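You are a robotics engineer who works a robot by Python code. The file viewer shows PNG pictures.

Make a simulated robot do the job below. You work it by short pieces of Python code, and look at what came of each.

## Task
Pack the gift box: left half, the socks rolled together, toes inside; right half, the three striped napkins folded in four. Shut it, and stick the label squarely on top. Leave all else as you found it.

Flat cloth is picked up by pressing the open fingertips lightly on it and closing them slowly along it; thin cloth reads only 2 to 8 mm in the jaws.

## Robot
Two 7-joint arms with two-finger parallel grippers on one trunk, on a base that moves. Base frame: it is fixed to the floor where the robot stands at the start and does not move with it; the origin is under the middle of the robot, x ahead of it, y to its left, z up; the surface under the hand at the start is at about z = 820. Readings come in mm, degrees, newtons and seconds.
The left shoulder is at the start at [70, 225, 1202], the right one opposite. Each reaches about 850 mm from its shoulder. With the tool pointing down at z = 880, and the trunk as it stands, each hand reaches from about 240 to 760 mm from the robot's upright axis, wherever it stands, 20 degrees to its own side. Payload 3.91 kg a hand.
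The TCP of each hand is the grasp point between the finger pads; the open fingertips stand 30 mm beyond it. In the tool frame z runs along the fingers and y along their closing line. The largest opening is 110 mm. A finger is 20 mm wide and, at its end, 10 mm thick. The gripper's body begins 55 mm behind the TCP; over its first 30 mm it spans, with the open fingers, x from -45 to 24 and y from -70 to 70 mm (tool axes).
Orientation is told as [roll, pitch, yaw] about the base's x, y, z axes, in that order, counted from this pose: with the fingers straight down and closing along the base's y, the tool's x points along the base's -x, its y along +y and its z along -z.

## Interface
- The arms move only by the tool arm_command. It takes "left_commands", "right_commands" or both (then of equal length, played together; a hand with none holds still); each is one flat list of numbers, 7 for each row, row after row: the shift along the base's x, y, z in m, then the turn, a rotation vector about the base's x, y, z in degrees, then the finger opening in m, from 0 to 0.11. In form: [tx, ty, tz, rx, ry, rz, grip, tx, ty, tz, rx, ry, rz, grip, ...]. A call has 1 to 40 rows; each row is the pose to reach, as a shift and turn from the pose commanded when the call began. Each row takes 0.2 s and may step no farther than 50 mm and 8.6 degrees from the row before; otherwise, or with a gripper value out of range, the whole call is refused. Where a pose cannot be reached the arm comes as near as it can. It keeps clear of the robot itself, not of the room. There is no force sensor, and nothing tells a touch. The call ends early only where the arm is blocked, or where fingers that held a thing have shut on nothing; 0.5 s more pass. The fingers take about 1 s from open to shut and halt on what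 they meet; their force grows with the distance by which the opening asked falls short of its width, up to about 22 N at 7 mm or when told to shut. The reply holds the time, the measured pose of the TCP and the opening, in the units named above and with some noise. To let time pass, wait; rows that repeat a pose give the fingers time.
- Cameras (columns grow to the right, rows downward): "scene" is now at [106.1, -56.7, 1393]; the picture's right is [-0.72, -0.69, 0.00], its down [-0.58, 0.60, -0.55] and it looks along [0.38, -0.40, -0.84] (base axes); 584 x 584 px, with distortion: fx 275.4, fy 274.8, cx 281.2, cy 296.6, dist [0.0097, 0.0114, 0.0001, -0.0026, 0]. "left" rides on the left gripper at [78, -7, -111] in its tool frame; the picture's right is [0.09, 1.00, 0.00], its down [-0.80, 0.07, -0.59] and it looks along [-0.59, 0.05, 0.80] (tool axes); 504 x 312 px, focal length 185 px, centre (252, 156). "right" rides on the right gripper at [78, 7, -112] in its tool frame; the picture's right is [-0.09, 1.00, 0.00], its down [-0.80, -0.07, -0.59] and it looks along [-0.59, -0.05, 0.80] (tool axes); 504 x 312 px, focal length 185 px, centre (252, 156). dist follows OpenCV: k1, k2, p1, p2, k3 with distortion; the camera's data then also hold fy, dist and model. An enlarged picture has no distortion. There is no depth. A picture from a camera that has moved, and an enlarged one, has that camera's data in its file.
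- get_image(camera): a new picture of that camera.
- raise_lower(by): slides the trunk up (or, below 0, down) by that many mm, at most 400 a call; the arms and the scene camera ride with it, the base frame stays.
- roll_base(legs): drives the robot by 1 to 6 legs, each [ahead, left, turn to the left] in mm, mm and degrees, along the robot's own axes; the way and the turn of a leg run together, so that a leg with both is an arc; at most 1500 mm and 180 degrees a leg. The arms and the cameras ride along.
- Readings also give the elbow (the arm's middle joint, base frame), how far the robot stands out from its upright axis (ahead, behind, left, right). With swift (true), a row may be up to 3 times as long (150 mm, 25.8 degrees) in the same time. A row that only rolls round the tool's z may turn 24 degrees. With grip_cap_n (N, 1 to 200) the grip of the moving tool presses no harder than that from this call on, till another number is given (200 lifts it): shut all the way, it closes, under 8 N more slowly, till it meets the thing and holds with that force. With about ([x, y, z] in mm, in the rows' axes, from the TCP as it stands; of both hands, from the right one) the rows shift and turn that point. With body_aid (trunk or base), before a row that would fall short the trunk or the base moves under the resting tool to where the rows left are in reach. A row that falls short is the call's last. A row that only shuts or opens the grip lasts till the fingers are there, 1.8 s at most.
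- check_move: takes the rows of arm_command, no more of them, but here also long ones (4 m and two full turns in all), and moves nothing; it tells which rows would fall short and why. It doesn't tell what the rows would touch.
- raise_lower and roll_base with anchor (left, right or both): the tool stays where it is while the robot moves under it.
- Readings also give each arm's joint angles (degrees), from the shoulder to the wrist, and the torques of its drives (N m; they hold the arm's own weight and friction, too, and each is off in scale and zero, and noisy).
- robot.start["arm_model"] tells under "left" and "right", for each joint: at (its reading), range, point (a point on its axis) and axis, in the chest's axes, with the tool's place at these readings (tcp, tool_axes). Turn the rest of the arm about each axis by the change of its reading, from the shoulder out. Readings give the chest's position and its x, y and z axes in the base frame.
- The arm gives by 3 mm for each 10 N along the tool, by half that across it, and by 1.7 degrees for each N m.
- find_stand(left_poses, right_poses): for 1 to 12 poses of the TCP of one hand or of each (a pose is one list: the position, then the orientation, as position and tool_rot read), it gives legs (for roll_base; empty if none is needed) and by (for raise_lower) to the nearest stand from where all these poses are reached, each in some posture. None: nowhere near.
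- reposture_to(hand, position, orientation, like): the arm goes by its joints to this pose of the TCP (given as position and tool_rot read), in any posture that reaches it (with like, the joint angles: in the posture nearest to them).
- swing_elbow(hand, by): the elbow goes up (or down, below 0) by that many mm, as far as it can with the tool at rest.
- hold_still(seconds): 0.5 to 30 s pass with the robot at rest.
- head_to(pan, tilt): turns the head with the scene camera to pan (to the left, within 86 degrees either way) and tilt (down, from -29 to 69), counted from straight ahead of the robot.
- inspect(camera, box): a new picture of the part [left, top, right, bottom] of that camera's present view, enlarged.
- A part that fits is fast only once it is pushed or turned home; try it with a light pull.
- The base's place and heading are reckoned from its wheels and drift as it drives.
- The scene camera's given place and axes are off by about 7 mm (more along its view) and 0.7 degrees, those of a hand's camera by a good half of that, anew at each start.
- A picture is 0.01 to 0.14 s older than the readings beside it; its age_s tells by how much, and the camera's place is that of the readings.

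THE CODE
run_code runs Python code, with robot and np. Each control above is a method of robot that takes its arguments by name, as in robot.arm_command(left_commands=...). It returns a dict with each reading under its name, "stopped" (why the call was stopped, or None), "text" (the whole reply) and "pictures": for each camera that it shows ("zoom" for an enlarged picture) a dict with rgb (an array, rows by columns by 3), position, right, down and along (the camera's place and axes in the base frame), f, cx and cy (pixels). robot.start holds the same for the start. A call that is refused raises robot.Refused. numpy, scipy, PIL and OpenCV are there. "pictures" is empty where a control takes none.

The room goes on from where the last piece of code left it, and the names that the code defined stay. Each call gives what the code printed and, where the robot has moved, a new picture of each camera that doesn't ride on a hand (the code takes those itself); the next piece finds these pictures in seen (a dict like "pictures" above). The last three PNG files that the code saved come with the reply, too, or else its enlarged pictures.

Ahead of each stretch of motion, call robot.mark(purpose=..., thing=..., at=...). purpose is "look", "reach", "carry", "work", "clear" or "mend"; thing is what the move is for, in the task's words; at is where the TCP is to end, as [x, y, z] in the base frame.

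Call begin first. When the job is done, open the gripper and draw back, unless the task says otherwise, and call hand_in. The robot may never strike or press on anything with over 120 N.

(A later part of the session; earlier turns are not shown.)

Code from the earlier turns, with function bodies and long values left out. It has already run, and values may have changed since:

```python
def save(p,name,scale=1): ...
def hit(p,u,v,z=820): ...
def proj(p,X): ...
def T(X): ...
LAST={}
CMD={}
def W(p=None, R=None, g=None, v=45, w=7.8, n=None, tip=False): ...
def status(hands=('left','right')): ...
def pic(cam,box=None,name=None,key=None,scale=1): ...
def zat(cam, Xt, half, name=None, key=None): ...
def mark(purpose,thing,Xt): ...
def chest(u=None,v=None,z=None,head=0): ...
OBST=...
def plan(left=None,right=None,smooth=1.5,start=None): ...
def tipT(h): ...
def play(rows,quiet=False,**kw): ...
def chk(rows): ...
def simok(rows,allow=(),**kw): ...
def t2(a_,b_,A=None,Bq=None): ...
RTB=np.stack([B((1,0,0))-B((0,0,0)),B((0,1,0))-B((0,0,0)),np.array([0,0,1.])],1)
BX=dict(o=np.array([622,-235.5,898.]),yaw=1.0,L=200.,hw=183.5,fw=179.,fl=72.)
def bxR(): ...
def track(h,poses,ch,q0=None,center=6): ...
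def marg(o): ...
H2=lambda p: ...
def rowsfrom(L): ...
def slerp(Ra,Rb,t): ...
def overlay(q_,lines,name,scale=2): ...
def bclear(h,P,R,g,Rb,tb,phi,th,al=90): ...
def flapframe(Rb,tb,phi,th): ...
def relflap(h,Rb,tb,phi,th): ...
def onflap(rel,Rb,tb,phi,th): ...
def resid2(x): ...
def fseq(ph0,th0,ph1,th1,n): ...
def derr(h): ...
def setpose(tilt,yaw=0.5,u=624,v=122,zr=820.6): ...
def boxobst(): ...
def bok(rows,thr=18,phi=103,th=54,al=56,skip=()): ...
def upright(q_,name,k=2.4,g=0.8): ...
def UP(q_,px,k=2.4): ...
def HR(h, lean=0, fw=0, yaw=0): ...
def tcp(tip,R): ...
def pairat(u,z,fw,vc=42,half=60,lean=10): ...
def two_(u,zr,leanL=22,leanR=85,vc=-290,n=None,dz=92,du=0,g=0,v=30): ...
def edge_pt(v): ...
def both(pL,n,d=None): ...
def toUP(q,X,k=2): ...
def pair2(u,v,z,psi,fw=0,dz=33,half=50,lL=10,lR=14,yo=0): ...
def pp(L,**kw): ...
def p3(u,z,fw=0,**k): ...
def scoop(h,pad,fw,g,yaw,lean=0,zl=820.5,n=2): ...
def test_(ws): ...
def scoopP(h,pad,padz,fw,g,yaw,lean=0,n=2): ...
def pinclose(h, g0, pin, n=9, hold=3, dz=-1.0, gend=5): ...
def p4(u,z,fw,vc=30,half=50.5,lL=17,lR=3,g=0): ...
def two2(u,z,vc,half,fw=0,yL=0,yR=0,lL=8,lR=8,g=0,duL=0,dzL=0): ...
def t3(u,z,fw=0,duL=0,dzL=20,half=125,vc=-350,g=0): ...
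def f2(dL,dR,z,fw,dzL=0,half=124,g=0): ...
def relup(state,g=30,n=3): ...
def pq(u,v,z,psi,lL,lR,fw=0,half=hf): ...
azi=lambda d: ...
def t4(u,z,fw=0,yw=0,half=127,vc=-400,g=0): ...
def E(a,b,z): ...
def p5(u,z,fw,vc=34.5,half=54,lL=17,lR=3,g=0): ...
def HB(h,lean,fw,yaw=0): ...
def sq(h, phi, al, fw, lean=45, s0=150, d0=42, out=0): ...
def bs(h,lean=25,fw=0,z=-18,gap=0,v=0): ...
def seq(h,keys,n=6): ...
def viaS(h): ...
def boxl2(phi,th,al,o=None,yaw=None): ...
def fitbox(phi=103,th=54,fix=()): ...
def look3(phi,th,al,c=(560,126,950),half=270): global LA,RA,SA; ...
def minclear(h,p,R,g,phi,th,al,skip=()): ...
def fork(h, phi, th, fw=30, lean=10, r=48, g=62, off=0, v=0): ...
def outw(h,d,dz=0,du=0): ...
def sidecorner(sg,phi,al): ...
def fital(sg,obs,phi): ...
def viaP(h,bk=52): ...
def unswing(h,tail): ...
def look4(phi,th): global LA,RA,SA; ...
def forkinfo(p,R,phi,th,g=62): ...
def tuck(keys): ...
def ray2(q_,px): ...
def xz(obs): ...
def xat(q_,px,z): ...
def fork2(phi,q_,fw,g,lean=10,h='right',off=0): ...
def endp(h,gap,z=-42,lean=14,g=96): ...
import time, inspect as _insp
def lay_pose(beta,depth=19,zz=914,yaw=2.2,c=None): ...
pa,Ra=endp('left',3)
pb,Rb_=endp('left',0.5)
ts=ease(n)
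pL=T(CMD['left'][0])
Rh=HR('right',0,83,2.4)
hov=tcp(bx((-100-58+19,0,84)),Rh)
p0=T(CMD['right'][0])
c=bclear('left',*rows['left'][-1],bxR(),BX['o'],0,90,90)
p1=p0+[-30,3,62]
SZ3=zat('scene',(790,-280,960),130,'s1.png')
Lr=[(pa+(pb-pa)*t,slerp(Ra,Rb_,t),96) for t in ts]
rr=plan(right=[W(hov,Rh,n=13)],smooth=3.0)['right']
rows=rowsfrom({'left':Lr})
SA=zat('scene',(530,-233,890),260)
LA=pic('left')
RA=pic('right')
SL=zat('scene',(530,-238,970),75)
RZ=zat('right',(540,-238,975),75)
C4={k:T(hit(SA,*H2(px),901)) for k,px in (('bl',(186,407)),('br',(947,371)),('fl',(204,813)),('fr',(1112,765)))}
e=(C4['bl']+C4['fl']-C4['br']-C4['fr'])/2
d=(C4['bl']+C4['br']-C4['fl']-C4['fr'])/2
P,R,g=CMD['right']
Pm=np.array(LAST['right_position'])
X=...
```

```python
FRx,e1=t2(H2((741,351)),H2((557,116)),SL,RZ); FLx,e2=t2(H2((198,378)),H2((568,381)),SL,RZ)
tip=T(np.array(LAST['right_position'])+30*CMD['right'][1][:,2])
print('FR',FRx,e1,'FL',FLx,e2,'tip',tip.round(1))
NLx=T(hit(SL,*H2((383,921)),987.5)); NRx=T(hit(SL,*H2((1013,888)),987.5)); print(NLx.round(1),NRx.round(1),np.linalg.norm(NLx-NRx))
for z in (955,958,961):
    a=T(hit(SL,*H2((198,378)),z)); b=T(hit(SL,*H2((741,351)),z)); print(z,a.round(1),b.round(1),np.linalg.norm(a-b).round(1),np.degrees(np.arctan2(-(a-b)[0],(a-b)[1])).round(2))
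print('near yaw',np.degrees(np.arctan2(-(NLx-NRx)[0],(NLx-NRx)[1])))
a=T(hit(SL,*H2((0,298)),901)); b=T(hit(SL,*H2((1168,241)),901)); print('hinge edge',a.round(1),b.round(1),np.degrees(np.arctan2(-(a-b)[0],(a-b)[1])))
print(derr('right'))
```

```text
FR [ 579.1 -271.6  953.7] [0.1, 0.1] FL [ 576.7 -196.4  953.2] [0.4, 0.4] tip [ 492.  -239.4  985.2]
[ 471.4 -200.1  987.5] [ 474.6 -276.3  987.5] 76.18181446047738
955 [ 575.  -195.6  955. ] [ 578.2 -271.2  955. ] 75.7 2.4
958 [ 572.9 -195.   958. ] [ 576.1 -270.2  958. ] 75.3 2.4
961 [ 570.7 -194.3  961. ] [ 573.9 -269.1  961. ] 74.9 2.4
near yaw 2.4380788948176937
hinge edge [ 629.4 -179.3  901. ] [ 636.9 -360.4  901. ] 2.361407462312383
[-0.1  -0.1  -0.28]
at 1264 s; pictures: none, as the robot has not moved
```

```python
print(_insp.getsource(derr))
BX['yaw']=2.33; BX['o']=np.array([531.5,-241.5,901.])+bxR()@np.array([99.5,0,0]); print(BX['o']); boxobst()
LCN=np.array([531.5,-241.5,901.])
def lb(x,y,z): return LCN+bxR()@np.array([x,y,z],float)
tipc=tipT('right'); lat=-235.9-(-239.4+ (531-492)*np.tan(np.radians(2.4)))   # label axis left of the tool axis
print('label axis off tool axis',lat,'cmd tip',tipc)
R10=HR('right',0,80,2.33); R8=HR('right',0,82,2.33)
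yy=-lat+0.6
wr=[W(lb(-30.5,yy,48),R8,n=3,tip=True),W(lb(-30.5,yy,33),R8,n=2,tip=True),W(lb(-35.5,yy,22),R10,n=2,tip=True),W(lb(-37.8,yy,15.5),R10,n=2,tip=True)]
pL=T(CMD['left'][0])
for lean,fw in ((0,0),(8,0),(14,0)):
    Rp=HB('left',lean,fw)
    keys=[(pL,CMD['left'][1]),(pL+[5,8,75],CMD['left'][1]),(tcp(lb(38,0,30),Rp),Rp),(tcp(lb(38,0,0),Rp),Rp),(tcp(lb(38,-28,0),Rp),Rp),(tcp(lb(-38,-28,0),Rp),Rp)]
    o=track('left',seq('left',keys,8),None); print(lean,fw,marg(o),o[23][0].round(),o[31][0].round())
Rp=HB('left',0,0)
wl=[W(pL+[2,8,45],None,80,n=2),W(pL+[10,-10,85],HB('left',10,0),50,n=2),W(lb(38,60,42),HB('left',3,0),10,n=3.5,tip=True),W(lb(38,0,32),Rp,0,n=2.5,tip=True)]
rows=plan(left=wl,right=wr,smooth=1.5)
simok(rows); 
for h in rows:
    print(h,[ (min(c:=bclear(h,*r,bxR(),BX['o'],0,90,90),key=c.get),round(min(c.values()))) for r in rows[h]] if False else '')
    out=[]
    for r in rows[h]:
        c=bclear(h,*r,bxR(),BX['o'],0,90,90); k=min(c,key=c.get); out.append((k[0][:4]+'-'+k[1],round(c[k])))
    print(out)
c=bclear('right',*rows['right'][-1],bxR(),BX['o'],0,90,90); print({k:round(v) for k,v in c.items() if v<40})
```

```text
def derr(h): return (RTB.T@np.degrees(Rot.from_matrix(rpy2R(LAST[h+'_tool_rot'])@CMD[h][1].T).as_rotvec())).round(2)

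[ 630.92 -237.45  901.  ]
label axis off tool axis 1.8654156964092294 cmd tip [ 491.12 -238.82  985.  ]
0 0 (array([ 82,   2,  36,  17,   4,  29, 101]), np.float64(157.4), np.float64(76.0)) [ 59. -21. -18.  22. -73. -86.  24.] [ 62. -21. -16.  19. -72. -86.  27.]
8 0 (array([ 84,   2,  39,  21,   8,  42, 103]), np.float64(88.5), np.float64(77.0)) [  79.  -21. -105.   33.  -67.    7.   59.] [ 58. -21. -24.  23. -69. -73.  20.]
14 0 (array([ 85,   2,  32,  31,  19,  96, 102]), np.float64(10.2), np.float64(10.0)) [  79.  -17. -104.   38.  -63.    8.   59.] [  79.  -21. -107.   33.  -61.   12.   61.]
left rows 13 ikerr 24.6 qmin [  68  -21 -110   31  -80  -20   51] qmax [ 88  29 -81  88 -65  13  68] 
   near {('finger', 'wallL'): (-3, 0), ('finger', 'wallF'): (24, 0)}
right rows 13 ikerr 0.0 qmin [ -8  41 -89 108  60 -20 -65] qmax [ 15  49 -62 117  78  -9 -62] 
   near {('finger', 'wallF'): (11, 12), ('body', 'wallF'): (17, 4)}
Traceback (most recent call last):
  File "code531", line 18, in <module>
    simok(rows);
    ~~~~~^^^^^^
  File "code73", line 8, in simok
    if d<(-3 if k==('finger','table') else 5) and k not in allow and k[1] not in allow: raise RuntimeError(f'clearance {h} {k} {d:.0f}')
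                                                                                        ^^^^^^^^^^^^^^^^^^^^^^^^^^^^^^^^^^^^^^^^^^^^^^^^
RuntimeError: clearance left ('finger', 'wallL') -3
at 1264 s; pictures: none, as the robot has not moved
```

```python
for k in ('wallL','wallR','wallF','wallB'): OBST.pop(k,None)
pR=T(CMD['right'][0]); RRc=CMD['right'][1]
pl=tcp(lb(-37.8,yy,15.5),R10)
for (bu,bv,cz) in ((38.8,-81.8,1320),(38.8,-81.8,1270),(38.8,-81.8,1230),(38.8,-81.8,1190),(38.8,-140,1320),(38.8,-140,1270)):
    ch=chest(bu,bv,cz,0.1)
    o=track('right',seq('right',[(pl+[0,0,20],R8),(pl,R10),(pl+[-28,0,8],R10),(pl+[-30,-90,50],HB('right',0,70))],6),ch)
    print((bu,bv,cz),'R',marg(o),o[5][0].round(),o[11][0].round())
    for lean,fw in ((0,0),(10,0),(20,0),(20,10),(28,10)):
        Rp=HB('left',lean,fw)
        keys=[(pL,CMD['left'][1]),(pL+[5,8,75],CMD['left'][1]),(tcp(lb(38,0,25),Rp),Rp),(tcp(lb(38,0,0),Rp),Rp),(tcp(lb(45,-28,8),Rp),Rp),(tcp(lb(-38,-28,0),Rp),Rp)]
        o=track('left',seq('left',keys,8),ch); m=marg(o)
        if m[1]<1: print('      ',lean,fw,m,o[31][0].round())
```

```text
(38.8, -81.8, 1320) R (array([ 42,  63,  62,  17,  10,  94, 103]), np.float64(0.0), np.float64(8.0)) [ -7.  42. -63. 107.  60. -10. -64.] [-18.  40. -55. 112.  57.  -5. -69.]
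       20 0 (array([ 86,   5,  46,  32,  19, 105, 104]), np.float64(0.0), np.float64(8.0)) [  77.  -18. -100.   34.  -60.   10.   56.]
       20 10 (array([ 87,  14,  46,  48,  19,  90, 106]), np.float64(0.0), np.float64(5.0)) [ 71.  -9. -89.  50. -58. -14.  53.]
       28 10 (array([ 87,  21,  47,  53,  19,  90, 108]), np.float64(0.0), np.float64(4.0)) [ 67.  -2. -86.  58. -52. -13.  48.]
(38.8, -81.8, 1270) R (array([42, 67, 63,  8,  9, 88, 98]), np.float64(0.0), np.float64(8.0)) [ -8.  45. -61. 118.  61. -14. -69.] [-19.  44. -54. 122.  58.  -9. -74.]
       20 0 (array([ 77,   8,  43,  41,  15, 102,  96]), np.float64(0.0), np.float64(7.0)) [  84.  -15. -102.   43.  -61.   13.   64.]
       20 10 (array([77, 15, 43, 49, 15, 99, 96]), np.float64(0.0), np.float64(5.0)) [ 80.  -8. -94.  57. -60.  -7.  63.]
       28 10 (array([ 77,  22,  43,  49,  15,  95, 102]), np.float64(0.0), np.float64(4.0)) [ 76.  -1. -90.  64. -54.  -8.  58.]
(38.8, -81.8, 1230) R (array([42, 66,  2,  2,  9, 81, 93]), np.float64(0.9), np.float64(101.0)) [ -8.  48. -60. 125.  62. -18. -73.] [-20.  46. -53. 130.  60. -13. -79.]
       20 0 (array([70, 10, 41, 46, 13, 97, 90]), np.float64(0.0), np.float64(7.0)) [  91.  -13. -104.   48.  -61.   18.   69.]
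       20 10 (array([ 70,  15,  41,  46,  13, 103,  89]), np.float64(0.0), np.float64(5.0)) [ 88.  -8. -97.  61. -61.  -1.  69.]
       28 10 (array([ 70,  23,  41,  46,  13, 101,  97]), np.float64(0.0), np.float64(5.0)) [ 82.   0. -92.  68. -56.  -4.  64.]
(38.8, -81.8, 1190) R (array([45, 68,  2,  2,  2, 80, 89]), np.float64(28.1), np.float64(54.0)) [ -8.  49. -58. 133.  63. -23. -78.] [-20.  47. -52. 137.  61. -17. -83.]
       20 0 (array([63, 10, 39, 45, 11, 92, 86]), np.float64(0.0), np.float64(7.0)) [  97.  -13. -105.   51.  -61.   23.   73.]
       20 10 (array([63, 16, 39, 45, 11, 97, 84]), np.float64(0.0), np.float64(6.0)) [  95.   -7. -100.   63.  -61.    5.   74.]
       28 10 (array([63, 23, 39, 45, 11, 97, 90]), np.float64(0.0), np.float64(6.0)) [ 89.   0. -94.  70. -56.   1.  70.]
(38.8, -140, 1320) R (array([42, 51, 66, 16, 11, 94, 94]), np.float64(0.0), np.float64(7.0)) [ -9.  30. -61. 105.  59.  -8. -73.] [-18.  28. -55. 110.  56.  -3. -78.]
       10 0 (array([ 84,   8,  40,  37,  18, 105,  97]), np.float64(0.0), np.float64(8.0)) [  81.  -15. -106.   39.  -66.   10.   59.]
       20 0 (array([ 87,  20,  46,  50,  19, 108, 103]), np.float64(0.0), np.float64(6.0)) [ 77.  -3. -98.  52. -60.   5.  58.]
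       20 10 (array([ 87,  26,  47,  50,  19,  92, 106]), np.float64(0.0), np.float64(4.0)) [ 73.   3. -91.  64. -58. -13.  56.]
       28 10 (array([ 87,  32,  47,  50,  19,  91, 113]), np.float64(0.0), np.float64(3.0)) [ 67.   9. -87.  69. -52. -12.  49.]
(38.8, -140, 1270) R (array([42, 53, 69,  7, 10, 88, 87]), np.float64(0.0), np.float64(7.0)) [-11.  32. -59. 115.  59. -12. -80.] [-20.  30. -54. 120.  56.  -7. -85.]
       10 0 (array([76, 10, 38, 46, 16, 99, 90]), np.float64(0.0), np.float64(8.0)) [  90.  -13. -109.   48.  -66.   16.   67.]
       20 0 (array([ 77,  22,  43,  46,  16, 104,  95]), np.float64(0.0), np.float64(5.0)) [  85.   -1. -101.   59.  -61.   10.   65.]
       20 10 (array([77, 27, 43, 46, 16, 99, 96]), np.float64(0.0), np.float64(4.0)) [ 82.   4. -96.  70. -59.  -7.  65.]
       28 10 (array([ 77,  33,  43,  46,  16,  96, 105]), np.float64(0.0), np.float64(4.0)) [ 76.  10. -90.  75. -54.  -8.  58.]
at 1264 s; pictures: none, as the robot has not moved
```

```python
Rp=HB('left',24,0)
def lp(x,y,z,R=None):
    # left TCP so that the lowest edge of the fingertips is at label point (x,y,z)
    R=Rp if R is None else R; Rt=RTB.T@R
    return lb(x,y,z+2.8)-Rt@np.array([7.2,0,27.2])
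wl=[W(pL+[2,8,45],None,80,n=2),W(pL+[10,-10,85],HB('left',18,0),50,n=2),W(lp(38,70,40),Rp,10,n=3.5),W(lp(38,0,24),Rp,0,n=2.5)]
rows=plan(left=wl,right=wr,smooth=1.5)
simok(rows)
for h in rows:
    out=[]
    for r in rows[h]:
        c=bclear(h,*r,bxR(),BX['o'],0,90,90); k=min(c,key=c.get); out.append((k[0][:4]+'-'+k[1],round(c[k])))
    print(out)
c=bclear('right',*rows['right'][-1],bxR(),BX['o'],0,90,90); print({k:round(v) for k,v in c.items() if v<40})
```

```text
left rows 13 ikerr 0.0 qmin [ 68  -5 -96  53 -67 -10  53] qmax [ 79  30 -91  89 -58   5  62] 
   near {}
right rows 13 ikerr 0.0 qmin [ -8  41 -89 108  60 -20 -65] qmax [ 15  49 -62 117  78  -9 -62] 
   near {}
[('fing-wL', 5), ('fing-wL', 7), ('fing-wL', 9), ('fing-wL', 11), ('fing-wL', 26), ('fing-wL', 36), ('fing-lid', 37), ('fing-lid', 37), ('fing-lid', 37), ('fing-lid', 35), ('fing-lid', 29), ('fing-lid', 24), ('fing-lid', 22)]
[('body-lid', 38), ('body-wF', 31), ('body-wF', 25), ('body-wF', 23), ('body-wF', 20), ('body-wF', 20), ('fing-lid', 17), ('fing-lid', 14), ('fing-lid', 11), ('fing-lid', 9), ('fing-lid', 6), ('fing-lid', 4), ('fing-lid', 3)]
{('finger', 'lid'): 3, ('finger', 'front'): 9, ('finger', 'wF'): 12, ('body', 'lid'): 26, ('body', 'front'): 26, ('body', 'wF'): 25}
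at 1264 s; pictures: scene
```

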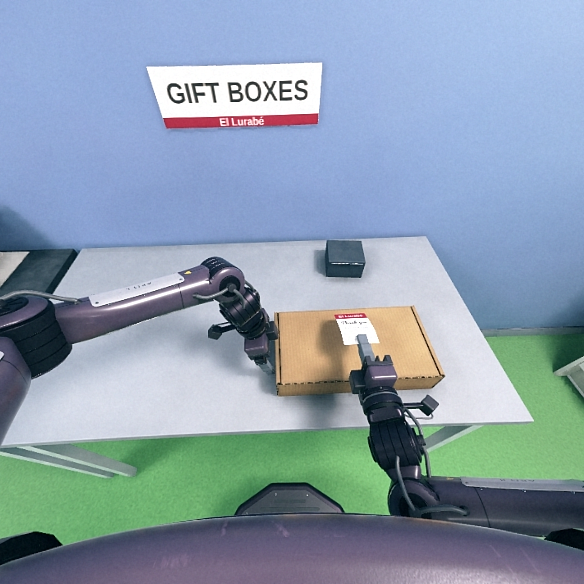

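```python
wl=[W(pL+[2,8,45],None,80,n=2),W(pL+[10,-10,85],HB('left',18,0),45,n=2),W(lp(38,110,38),Rp,12,n=2.5),W(lp(38,68,28),Rp,0,n=2)]
rows=plan(left=wl,right=wr,smooth=1.5)
assert chk(rows); bok({'left':rows['left'][4:]},15,0,90,90)
mark('carry','label',tcp(lb(-37.8,yy,15.5),R10))
play(rows)
SL=zat('scene',(530,-238,905),85); save(SL,'s1.png',2)
RZ=zat('right',(540,-238,905),75); save(RZ,'r2.png',2)
LA=pic('left',None,'l1.png',scale=2); print(derr('right'),derr('left'))
```

```text
t 1266.5 rows 11
left T [ 566.6 -168.1  959.7] tip [ 566.9 -180.3  932.3] err [ 0.  -0.5  0.1] aerr 0.3 open 0.0 q [ 72   9 -84  67 -65  -4  55] elb [ 395  173 1230]
right T [ 464.8 -246.   921.8] tip [ 494.3 -244.9  916.6] err [ 0.5 -0.5  0.1] aerr 0.4 open 0.3 q [  8  45 -83 106  72 -16 -59] elb [ 144 -504 1098]
[ 0.3  -0.09 -0.21] [-0.01  0.27 -0.03]
at 1266 s; pictures: scene, s1.png, r2.png, l1.png
```

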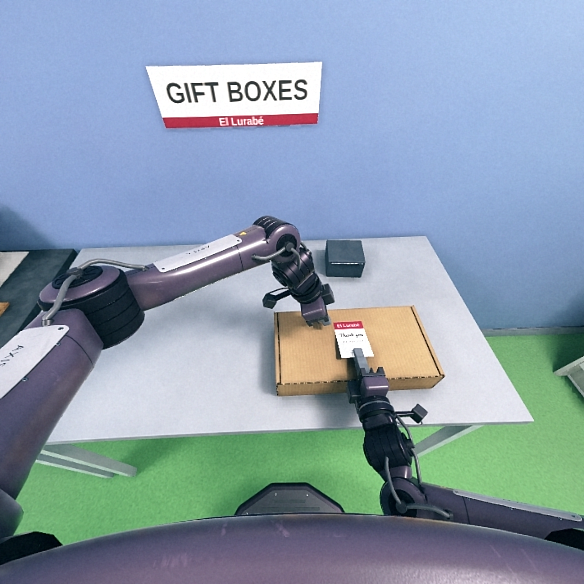

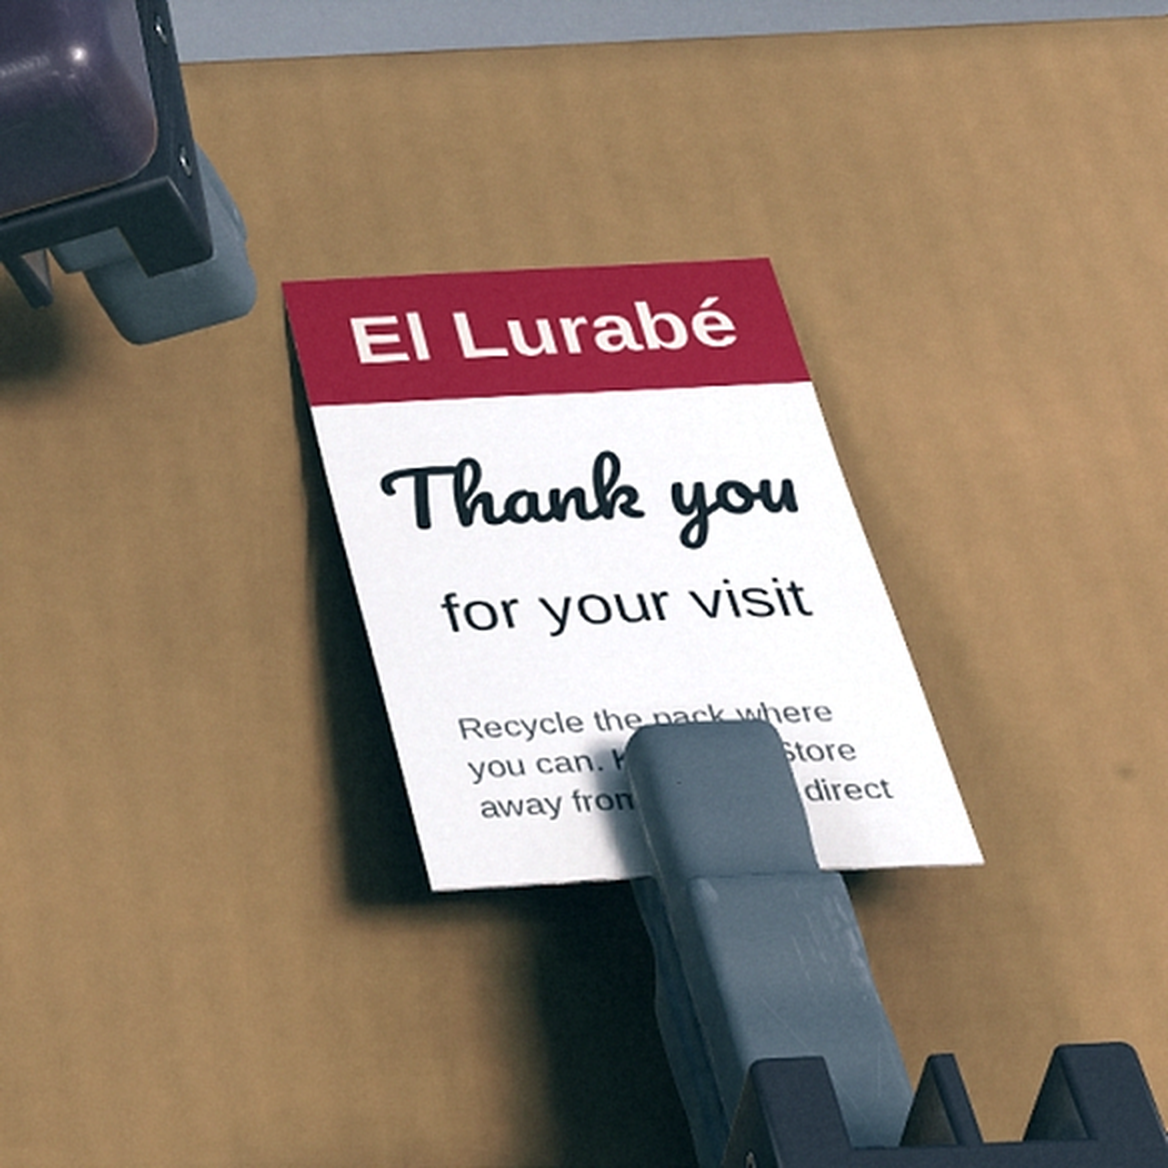

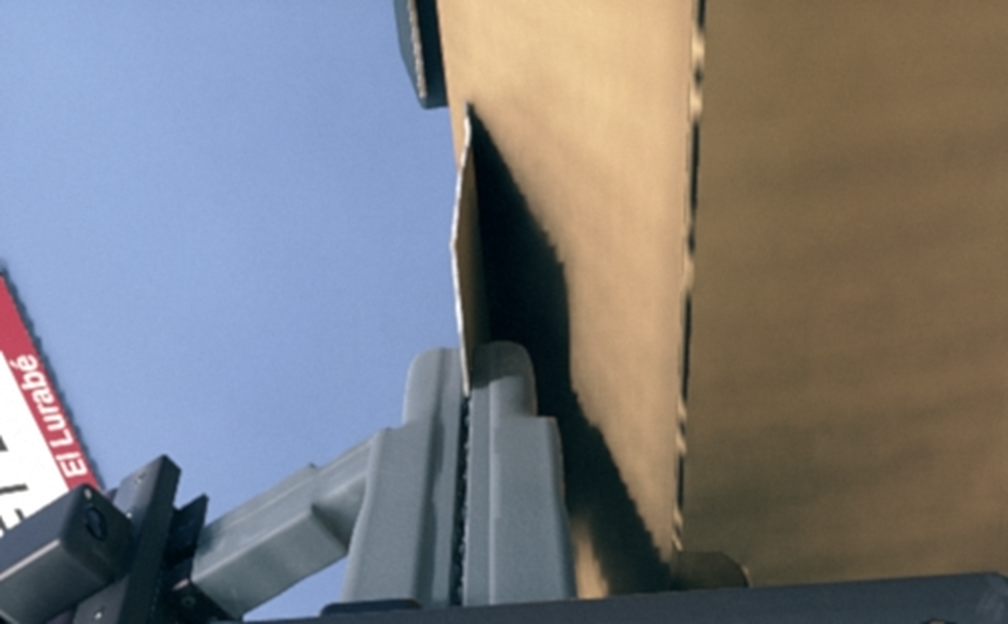

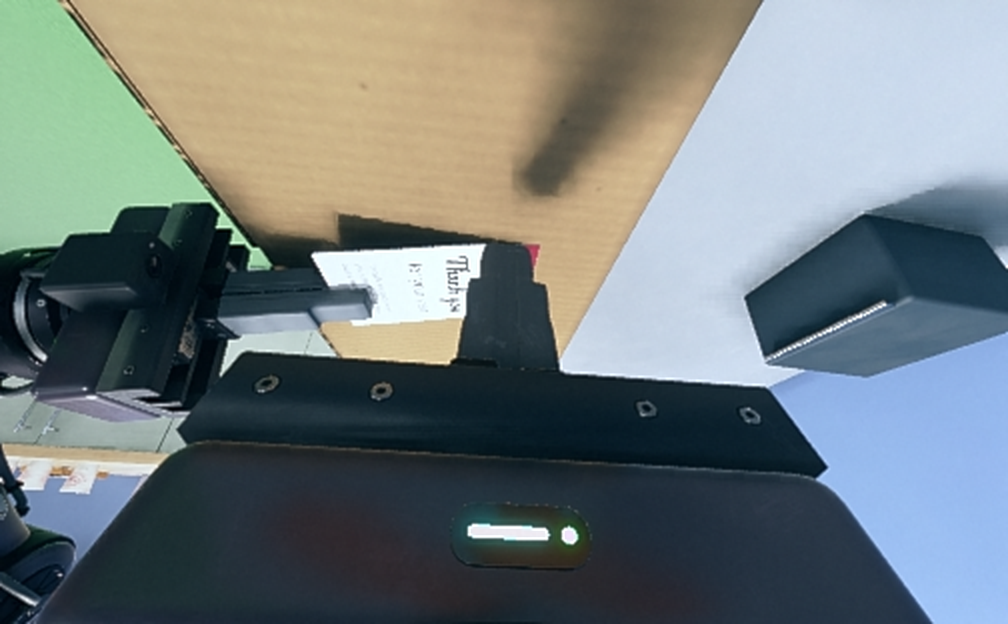

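```python
def tol(X): return (bxR().T@(np.array(X)-LCN)).round(1)
a=T(hit(SL,*H2((282,283)),901)); b=T(hit(SL,*H2((769,258)),901)); print('far',tol(a),tol(b))
a=T(hit(SL,*H2((431,891)),920)); b=T(hit(SL,*H2((985,863)),920)); print('near',tol(a),tol(b))
a=T(hit(SL,*H2((180,63)),901)); b=T(hit(SL,*H2((1168,15)),901)); print('hinge',tol(a),tol(b))
print('FR',t2(H2((769,258)),H2((468,103)),SL,RZ),'FL',t2(H2((282,283)),H2((540,244)),SL,LA),'NL',t2(H2((431,891)),H2((313,252)),SL,LA))
```

```text
far [57.3 37.3  0. ] [ 57.4 -38.7   0. ]
near [-55.7  38.3  19. ] [-55.8 -37.9  19. ]
hinge [100.4  46.5   0. ] [ 100.4 -113.5    0. ]
FR (array([ 587.9, -275.6,  903.7]), [1.3, 1.3]) FL (array([ 587.6, -202. ,  900.6]), [0.1, 0.1]) NL (array([ 476.5, -206.8,  917. ]), [0.8, 0.8])
at 1266 s; pictures: none, as the robot has not moved
```

```python
tq0=np.array(LAST['left_joint torques']) if 'left_joint torques' in LAST else None
print([k for k in LAST if k.startswith('left')])
rows=plan(left=[W(lp(42,12,16),n=2),W(lp(42,0,6),n=1.5),W(lp(42,0,-2.0),n=2.5)],right=[W(n=2),W(lb(-37.4,yy,14.5),n=1.5,tip=True),W(lb(-37,yy,13.8),n=2.5,tip=True)],smooth=1.0)
assert chk(rows)
mark('work','label',lp(42,0,-2))
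play(rows)
SL=zat('scene',(530,-238,905),85); save(SL,'s1.png',2)
RZ=zat('right',(540,-238,905),75); save(RZ,'r2.png',2)
LZ_=zat('left',(540,-238,901),70); save(LZ_,'l1.png',2); print(derr('right'),derr('left'))
```

```text
['left_position', 'left_tool_rot', 'left_opening', 'left_joint angles', 'left_joint torques', 'left_elbow', "left joints allow a turn about the tool's z of", 'left hand out of reach, approached as far as the arm can']
t 1268.1 rows 7
left T [ 573.8 -236.4  932.5] tip [ 574.1 -248.6  905.1] err [ 0.5 -1.1  2.9] aerr 0.2 open 0.0 q [ 71  -6 -87  47 -61  -2  51] elb [ 390   91 1226]
right T [ 465.2 -246.3  920.3] tip [ 494.7 -245.1  915.2] err [ 0.1 -0.8  0.3] aerr 0.3 open 0.3 q [  8  45 -83 106  72 -16 -59] elb [ 145 -503 1097]
[ 0.21 -0.19 -0.11] [-0.11  0.18 -0.09]
at 1268 s; pictures: scene, s1.png, r2.png, l1.png
```

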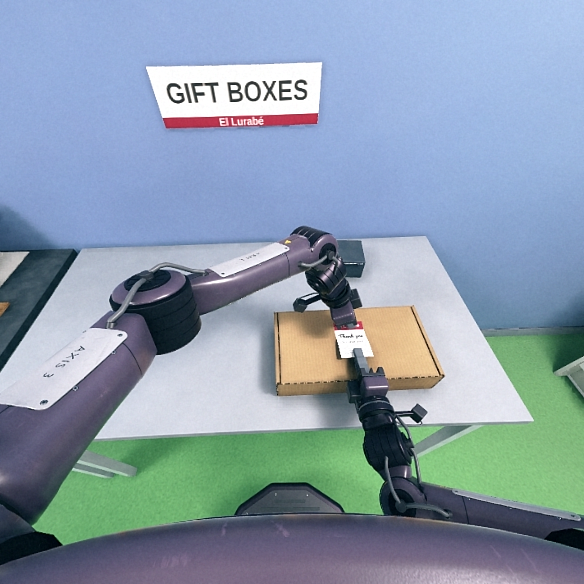

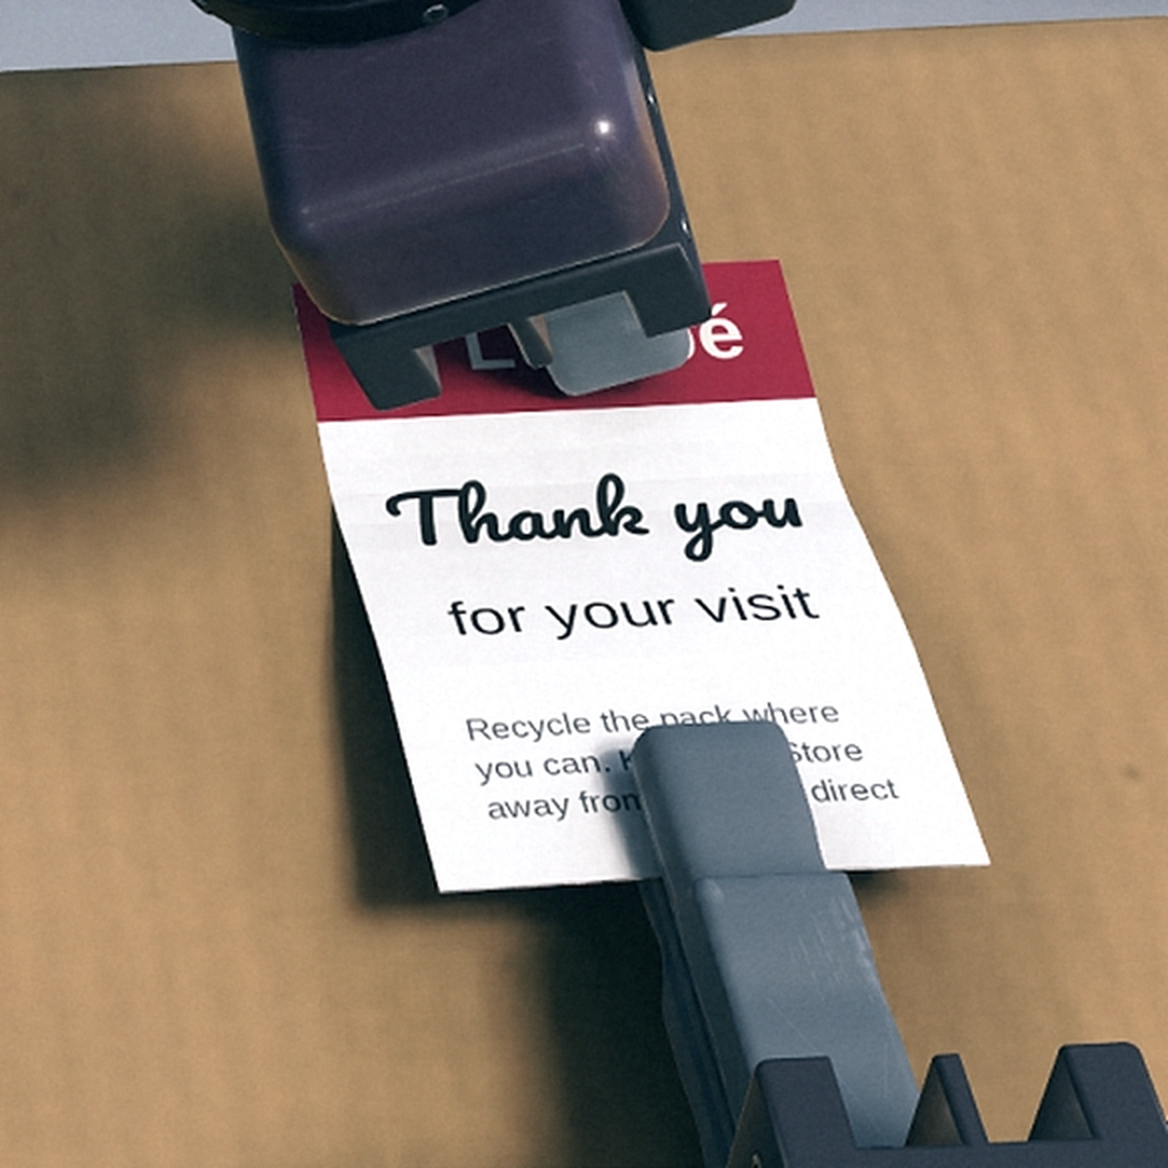

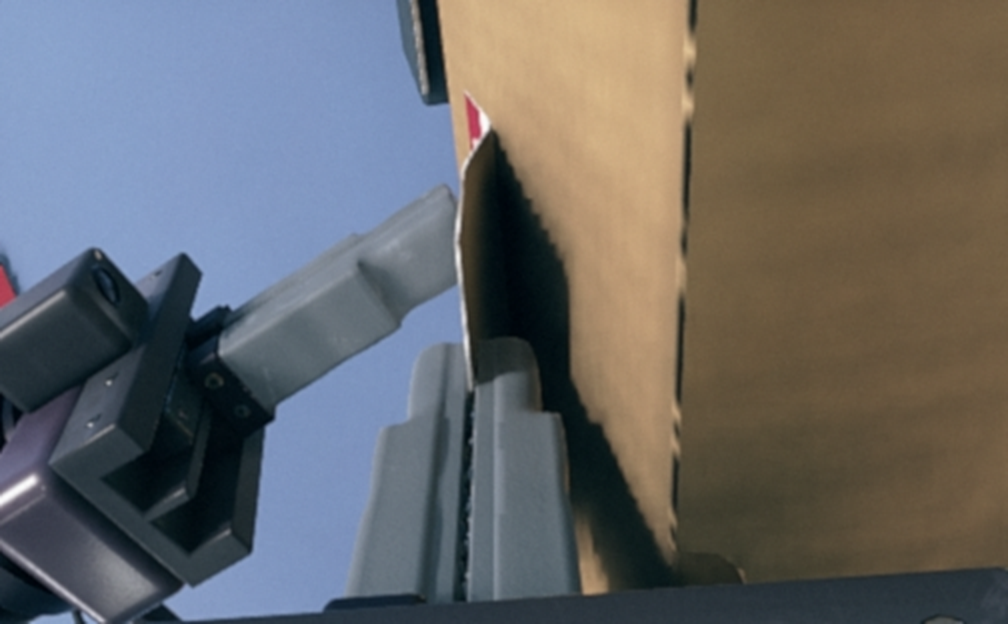

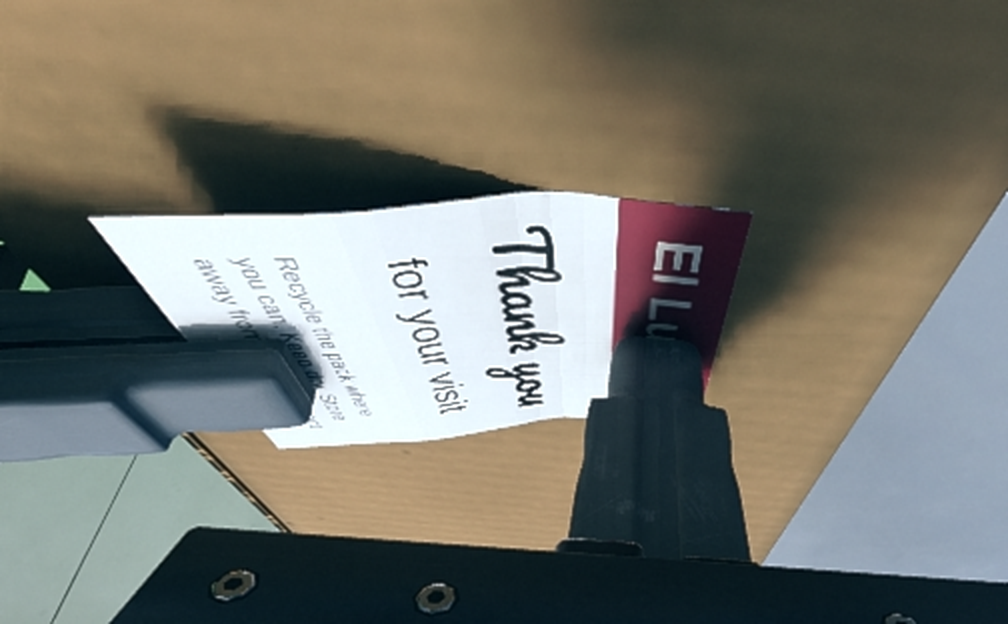

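```python
rows=plan(right=[W(lb(-37.5,yy,21),g=14,n=2,tip=True),W(lb(-48,yy,22),g=16,n=1.5,tip=True),W(lb(-72,yy-2,24),g=18,n=2,tip=True)],smooth=1.0)
print([(T(r[0]+30*r[1][:,2]).round(1).tolist(),round(r[2],1)) for r in rows['right']])
assert chk(rows)
print([round(min(bclear('right',*r,bxR(),BX['o'],0,90,90).values()),1) for r in rows['right']])
```

```text
[([494.5, -244.3, 916.4], 0.0), ([494.2, -244.3, 919.7], 9.5), ([491.9, -244.4, 922.1], 14.2), ([485.4, -244.7, 922.8], 18.0), ([475.9, -245.7, 923.6], 18.0), ([464.9, -247.0, 924.6], 18.0), ([459.7, -247.7, 925.0], 18.0)]
[np.float64(2.8), np.float64(2.7), np.float64(2.8), np.float64(1.6), np.float64(2.4), np.float64(3.4), np.float64(3.8)]
at 1268 s; pictures: scene
```

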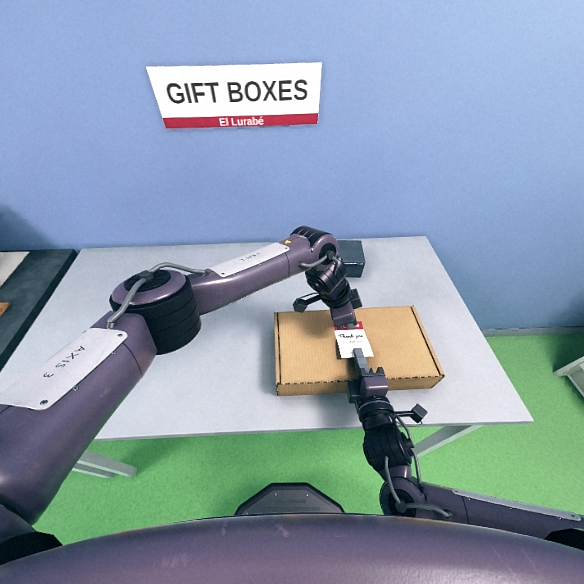

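```python
tp=lambda x,y,z: tcp(lb(x,y,z),R10)
L_=[(tp(-35.3,yy,18.5),R10,0),(tp(-35.3,yy,18.5),R10,13),(tp(-41,yy,20.5),R10,13),(tp(-51,yy,21.5),R10,13),(tp(-62,yy-1,22.5),R10,13),(tp(-70,yy-3,24),R10,13)]
rows=rowsfrom({'right':L_}); assert chk(rows)
mark('clear','label',L_[-1][0])
play(rows); status(['left'])
SL=zat('scene',(530,-238,905),85); save(SL,'s1.png',2)
LZ_=zat('left',(530,-238,901),70); save(LZ_,'l1.png',2)
```

```text
t 1270.3 rows 6
right T [ 432.6 -250.2  930.6] tip [ 462.2 -249.   925.4] err [ 0.4 -0.4  0.4] aerr 0.2 open 13.3 q [  0  47 -79 111  73 -12 -63] elb [ 116 -511 1101]
left T [ 573.8 -236.5  932.4] tip [ 574.2 -248.7  905. ] err [ 0.5 -1.2  2.8] aerr 0.2 open 0.0 q [ 71  -7 -87  47 -61  -2  50] elb [ 390   90 1226]
at 1270 s; pictures: scene, s1.png, l1.png
```

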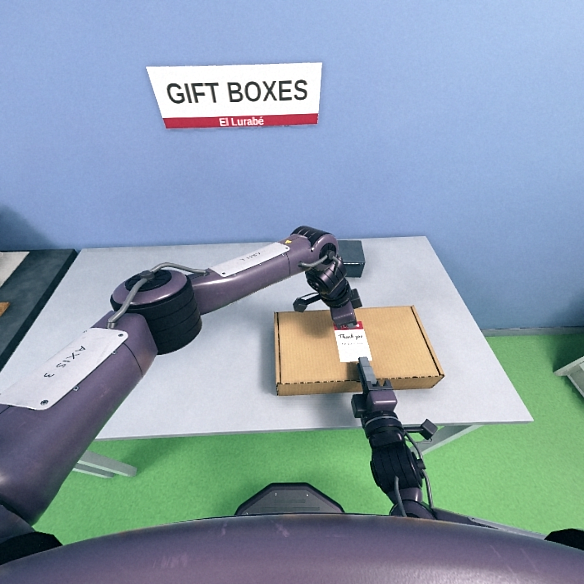

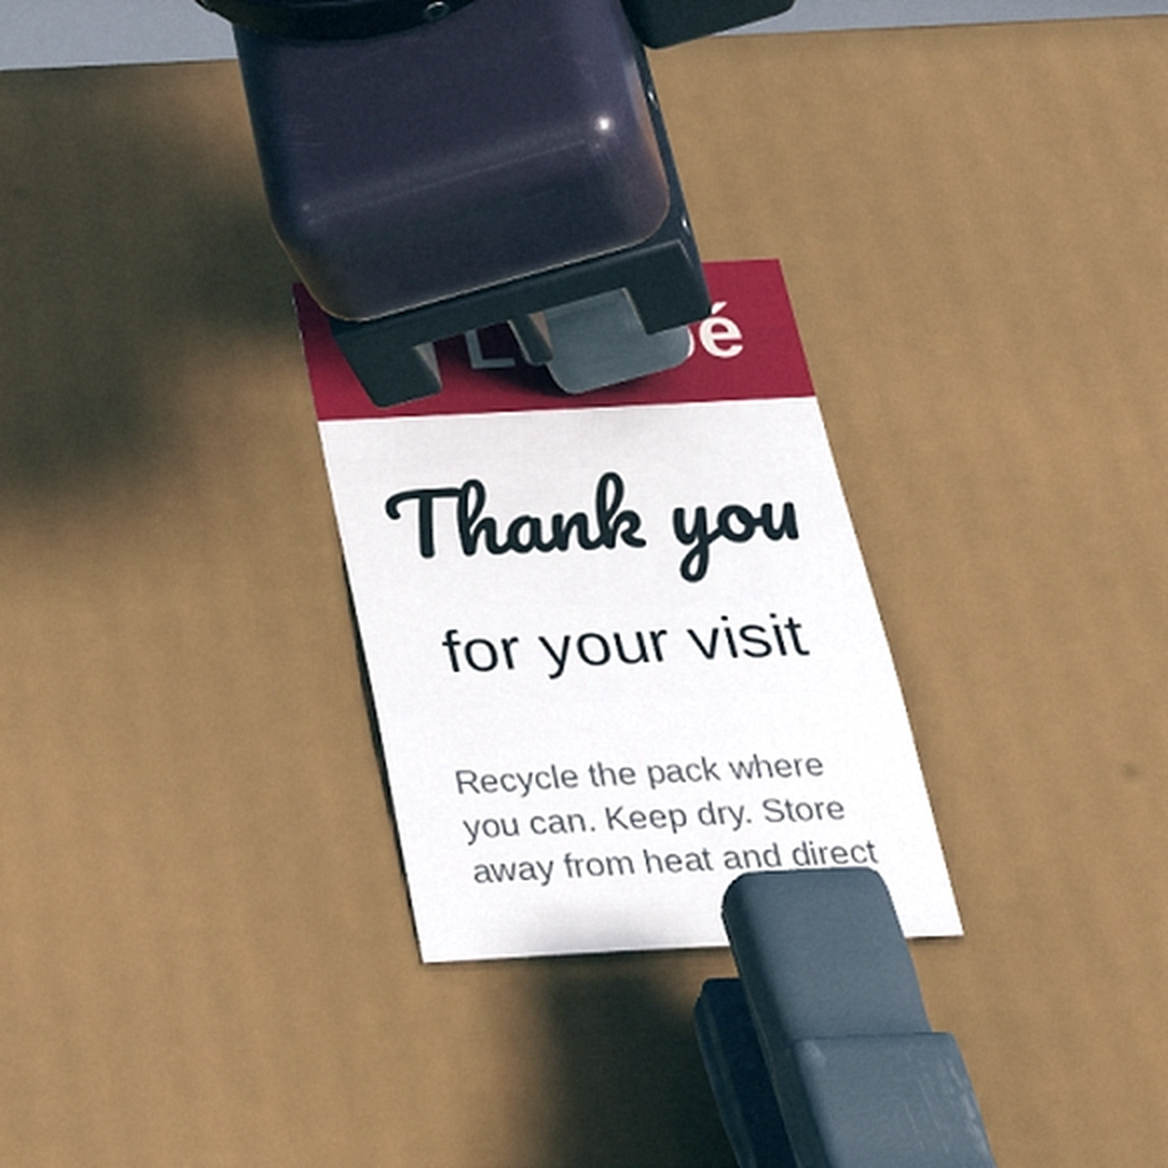

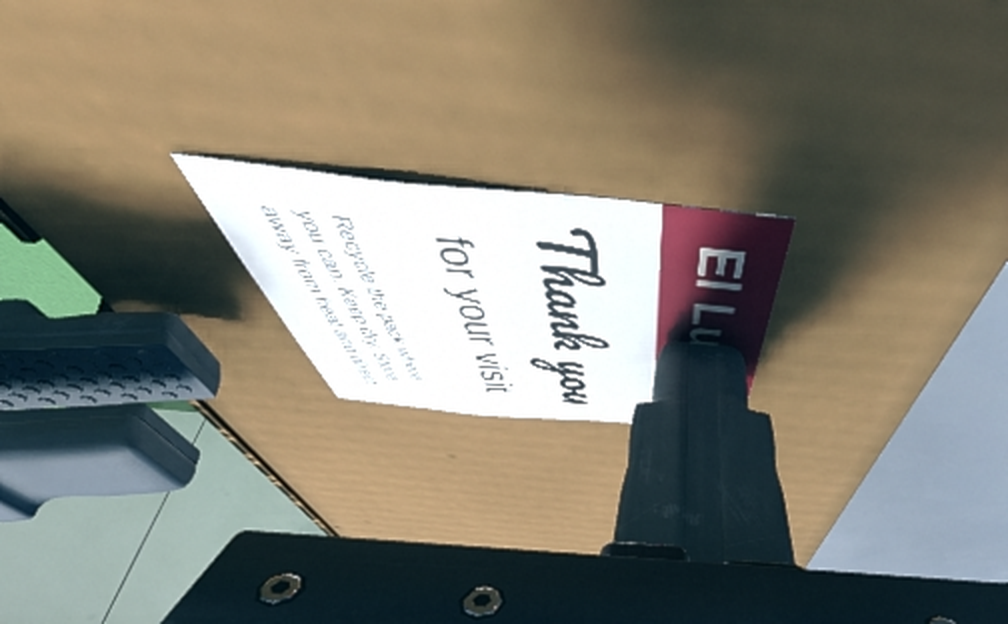

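```python
gL=0
Ll=[lp(41,0,6),lp(24,0,10),lp(6,0,9),lp(2,0,3),lp(2,0,-2.4),lp(2,0,-2.4),lp(2,0,-2.4)]
rowsL=[(p,Rp,0) for p in Ll]
pR=T(CMD['right'][0])
rr=plan(right=[W(pR+[-6,-45,16],None,30,n=2),W(pR+[-10,-200,45],HR('right',0,76,4),70,n=4)],smooth=1.0)['right']
rows=rowsfrom({'left':rowsL}); rows['right']=rr; print(len(rr),len(rowsL))
simok(rows)
print([round(min(bclear('right',*r,bxR(),BX['o'],0,90,90).values()),1) for r in rows['right']])
mark('work','label',Ll[-1])
play(rows)
LZ_=zat('left',(530,-238,901),70); save(LZ_,'l1.png',2)
```

```text
7 7
left rows 7 ikerr 0.0 qmin [ 70  -7 -90  47 -62  -6  51] qmax [ 72  -2 -87  60 -59  -1  58] 
   near {}
right rows 7 ikerr 0.0 qmin [-14  49 -75 112  65 -11 -62] qmax [ -3  87 -64 119  71  -8 -29] 
   near {}
[np.float64(8.2), np.float64(12.0), np.float64(14.8), np.float64(16.8), np.float64(18.7), np.float64(20.8), np.float64(23.9)]
t 1272.1 rows 7
left T [ 533.6 -238.1  931.6] tip [ 534.1 -250.3  904.2] err [ 0.3 -1.2  2.4] aerr 0.1 open 0.0 q [ 70  -1 -88  62 -60  -7  58] elb [ 391  121 1216]
right T [ 422.5 -450.3  975.6] tip [ 451.5 -448.3  968.4] err [ 0.3 -0.5  0.4] aerr 0.1 open 69.8 q [ -6  87 -73 118  66  -8 -29] elb [ 112 -604 1286]
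at 1272 s; pictures: scene, l1.png
```

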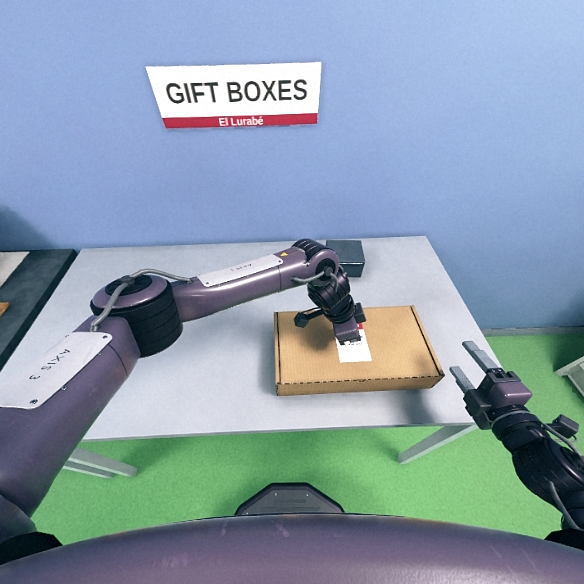

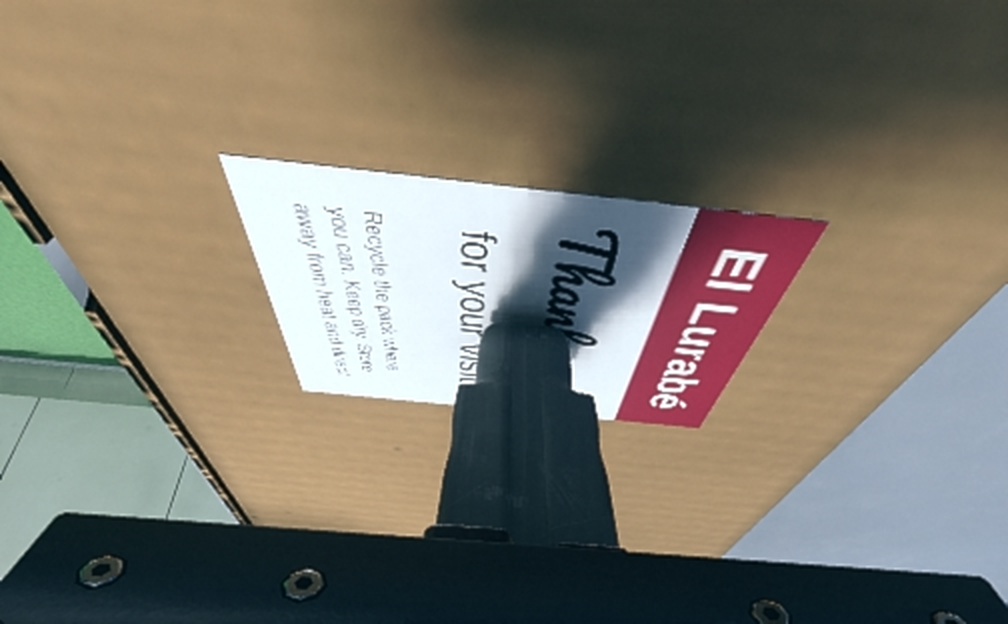

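```python
Ll=[lp(1,0,5),lp(-18,0,9),lp(-37,0,7),lp(-41,0,2),lp(-41,0,-3.3),lp(-41,0,-3.3),lp(-41,0,-3.3)]
rows=rowsfrom({'left':[(p,Rp,0) for p in Ll]}); assert chk(rows)
mark('work','label',Ll[-1])
play(rows)
LZ_=zat('left',(520,-238,901),70); save(LZ_,'l1.png',2)
SA=zat('scene',(530,-238,890),230); overlay(SA,boxl2(0,90,(90,90)),'s2.png')
```

```text
t 1273.6 rows 7
left T [ 491.1 -239.1  930.1] tip [ 491.6 -251.3  902.7] err [ 0.7 -0.4  1.8] aerr 0.1 open 0.0 q [ 67   2 -87  73 -61 -13  64] elb [ 387  138 1203]
at 1274 s; pictures: scene, l1.png, s2.png
```

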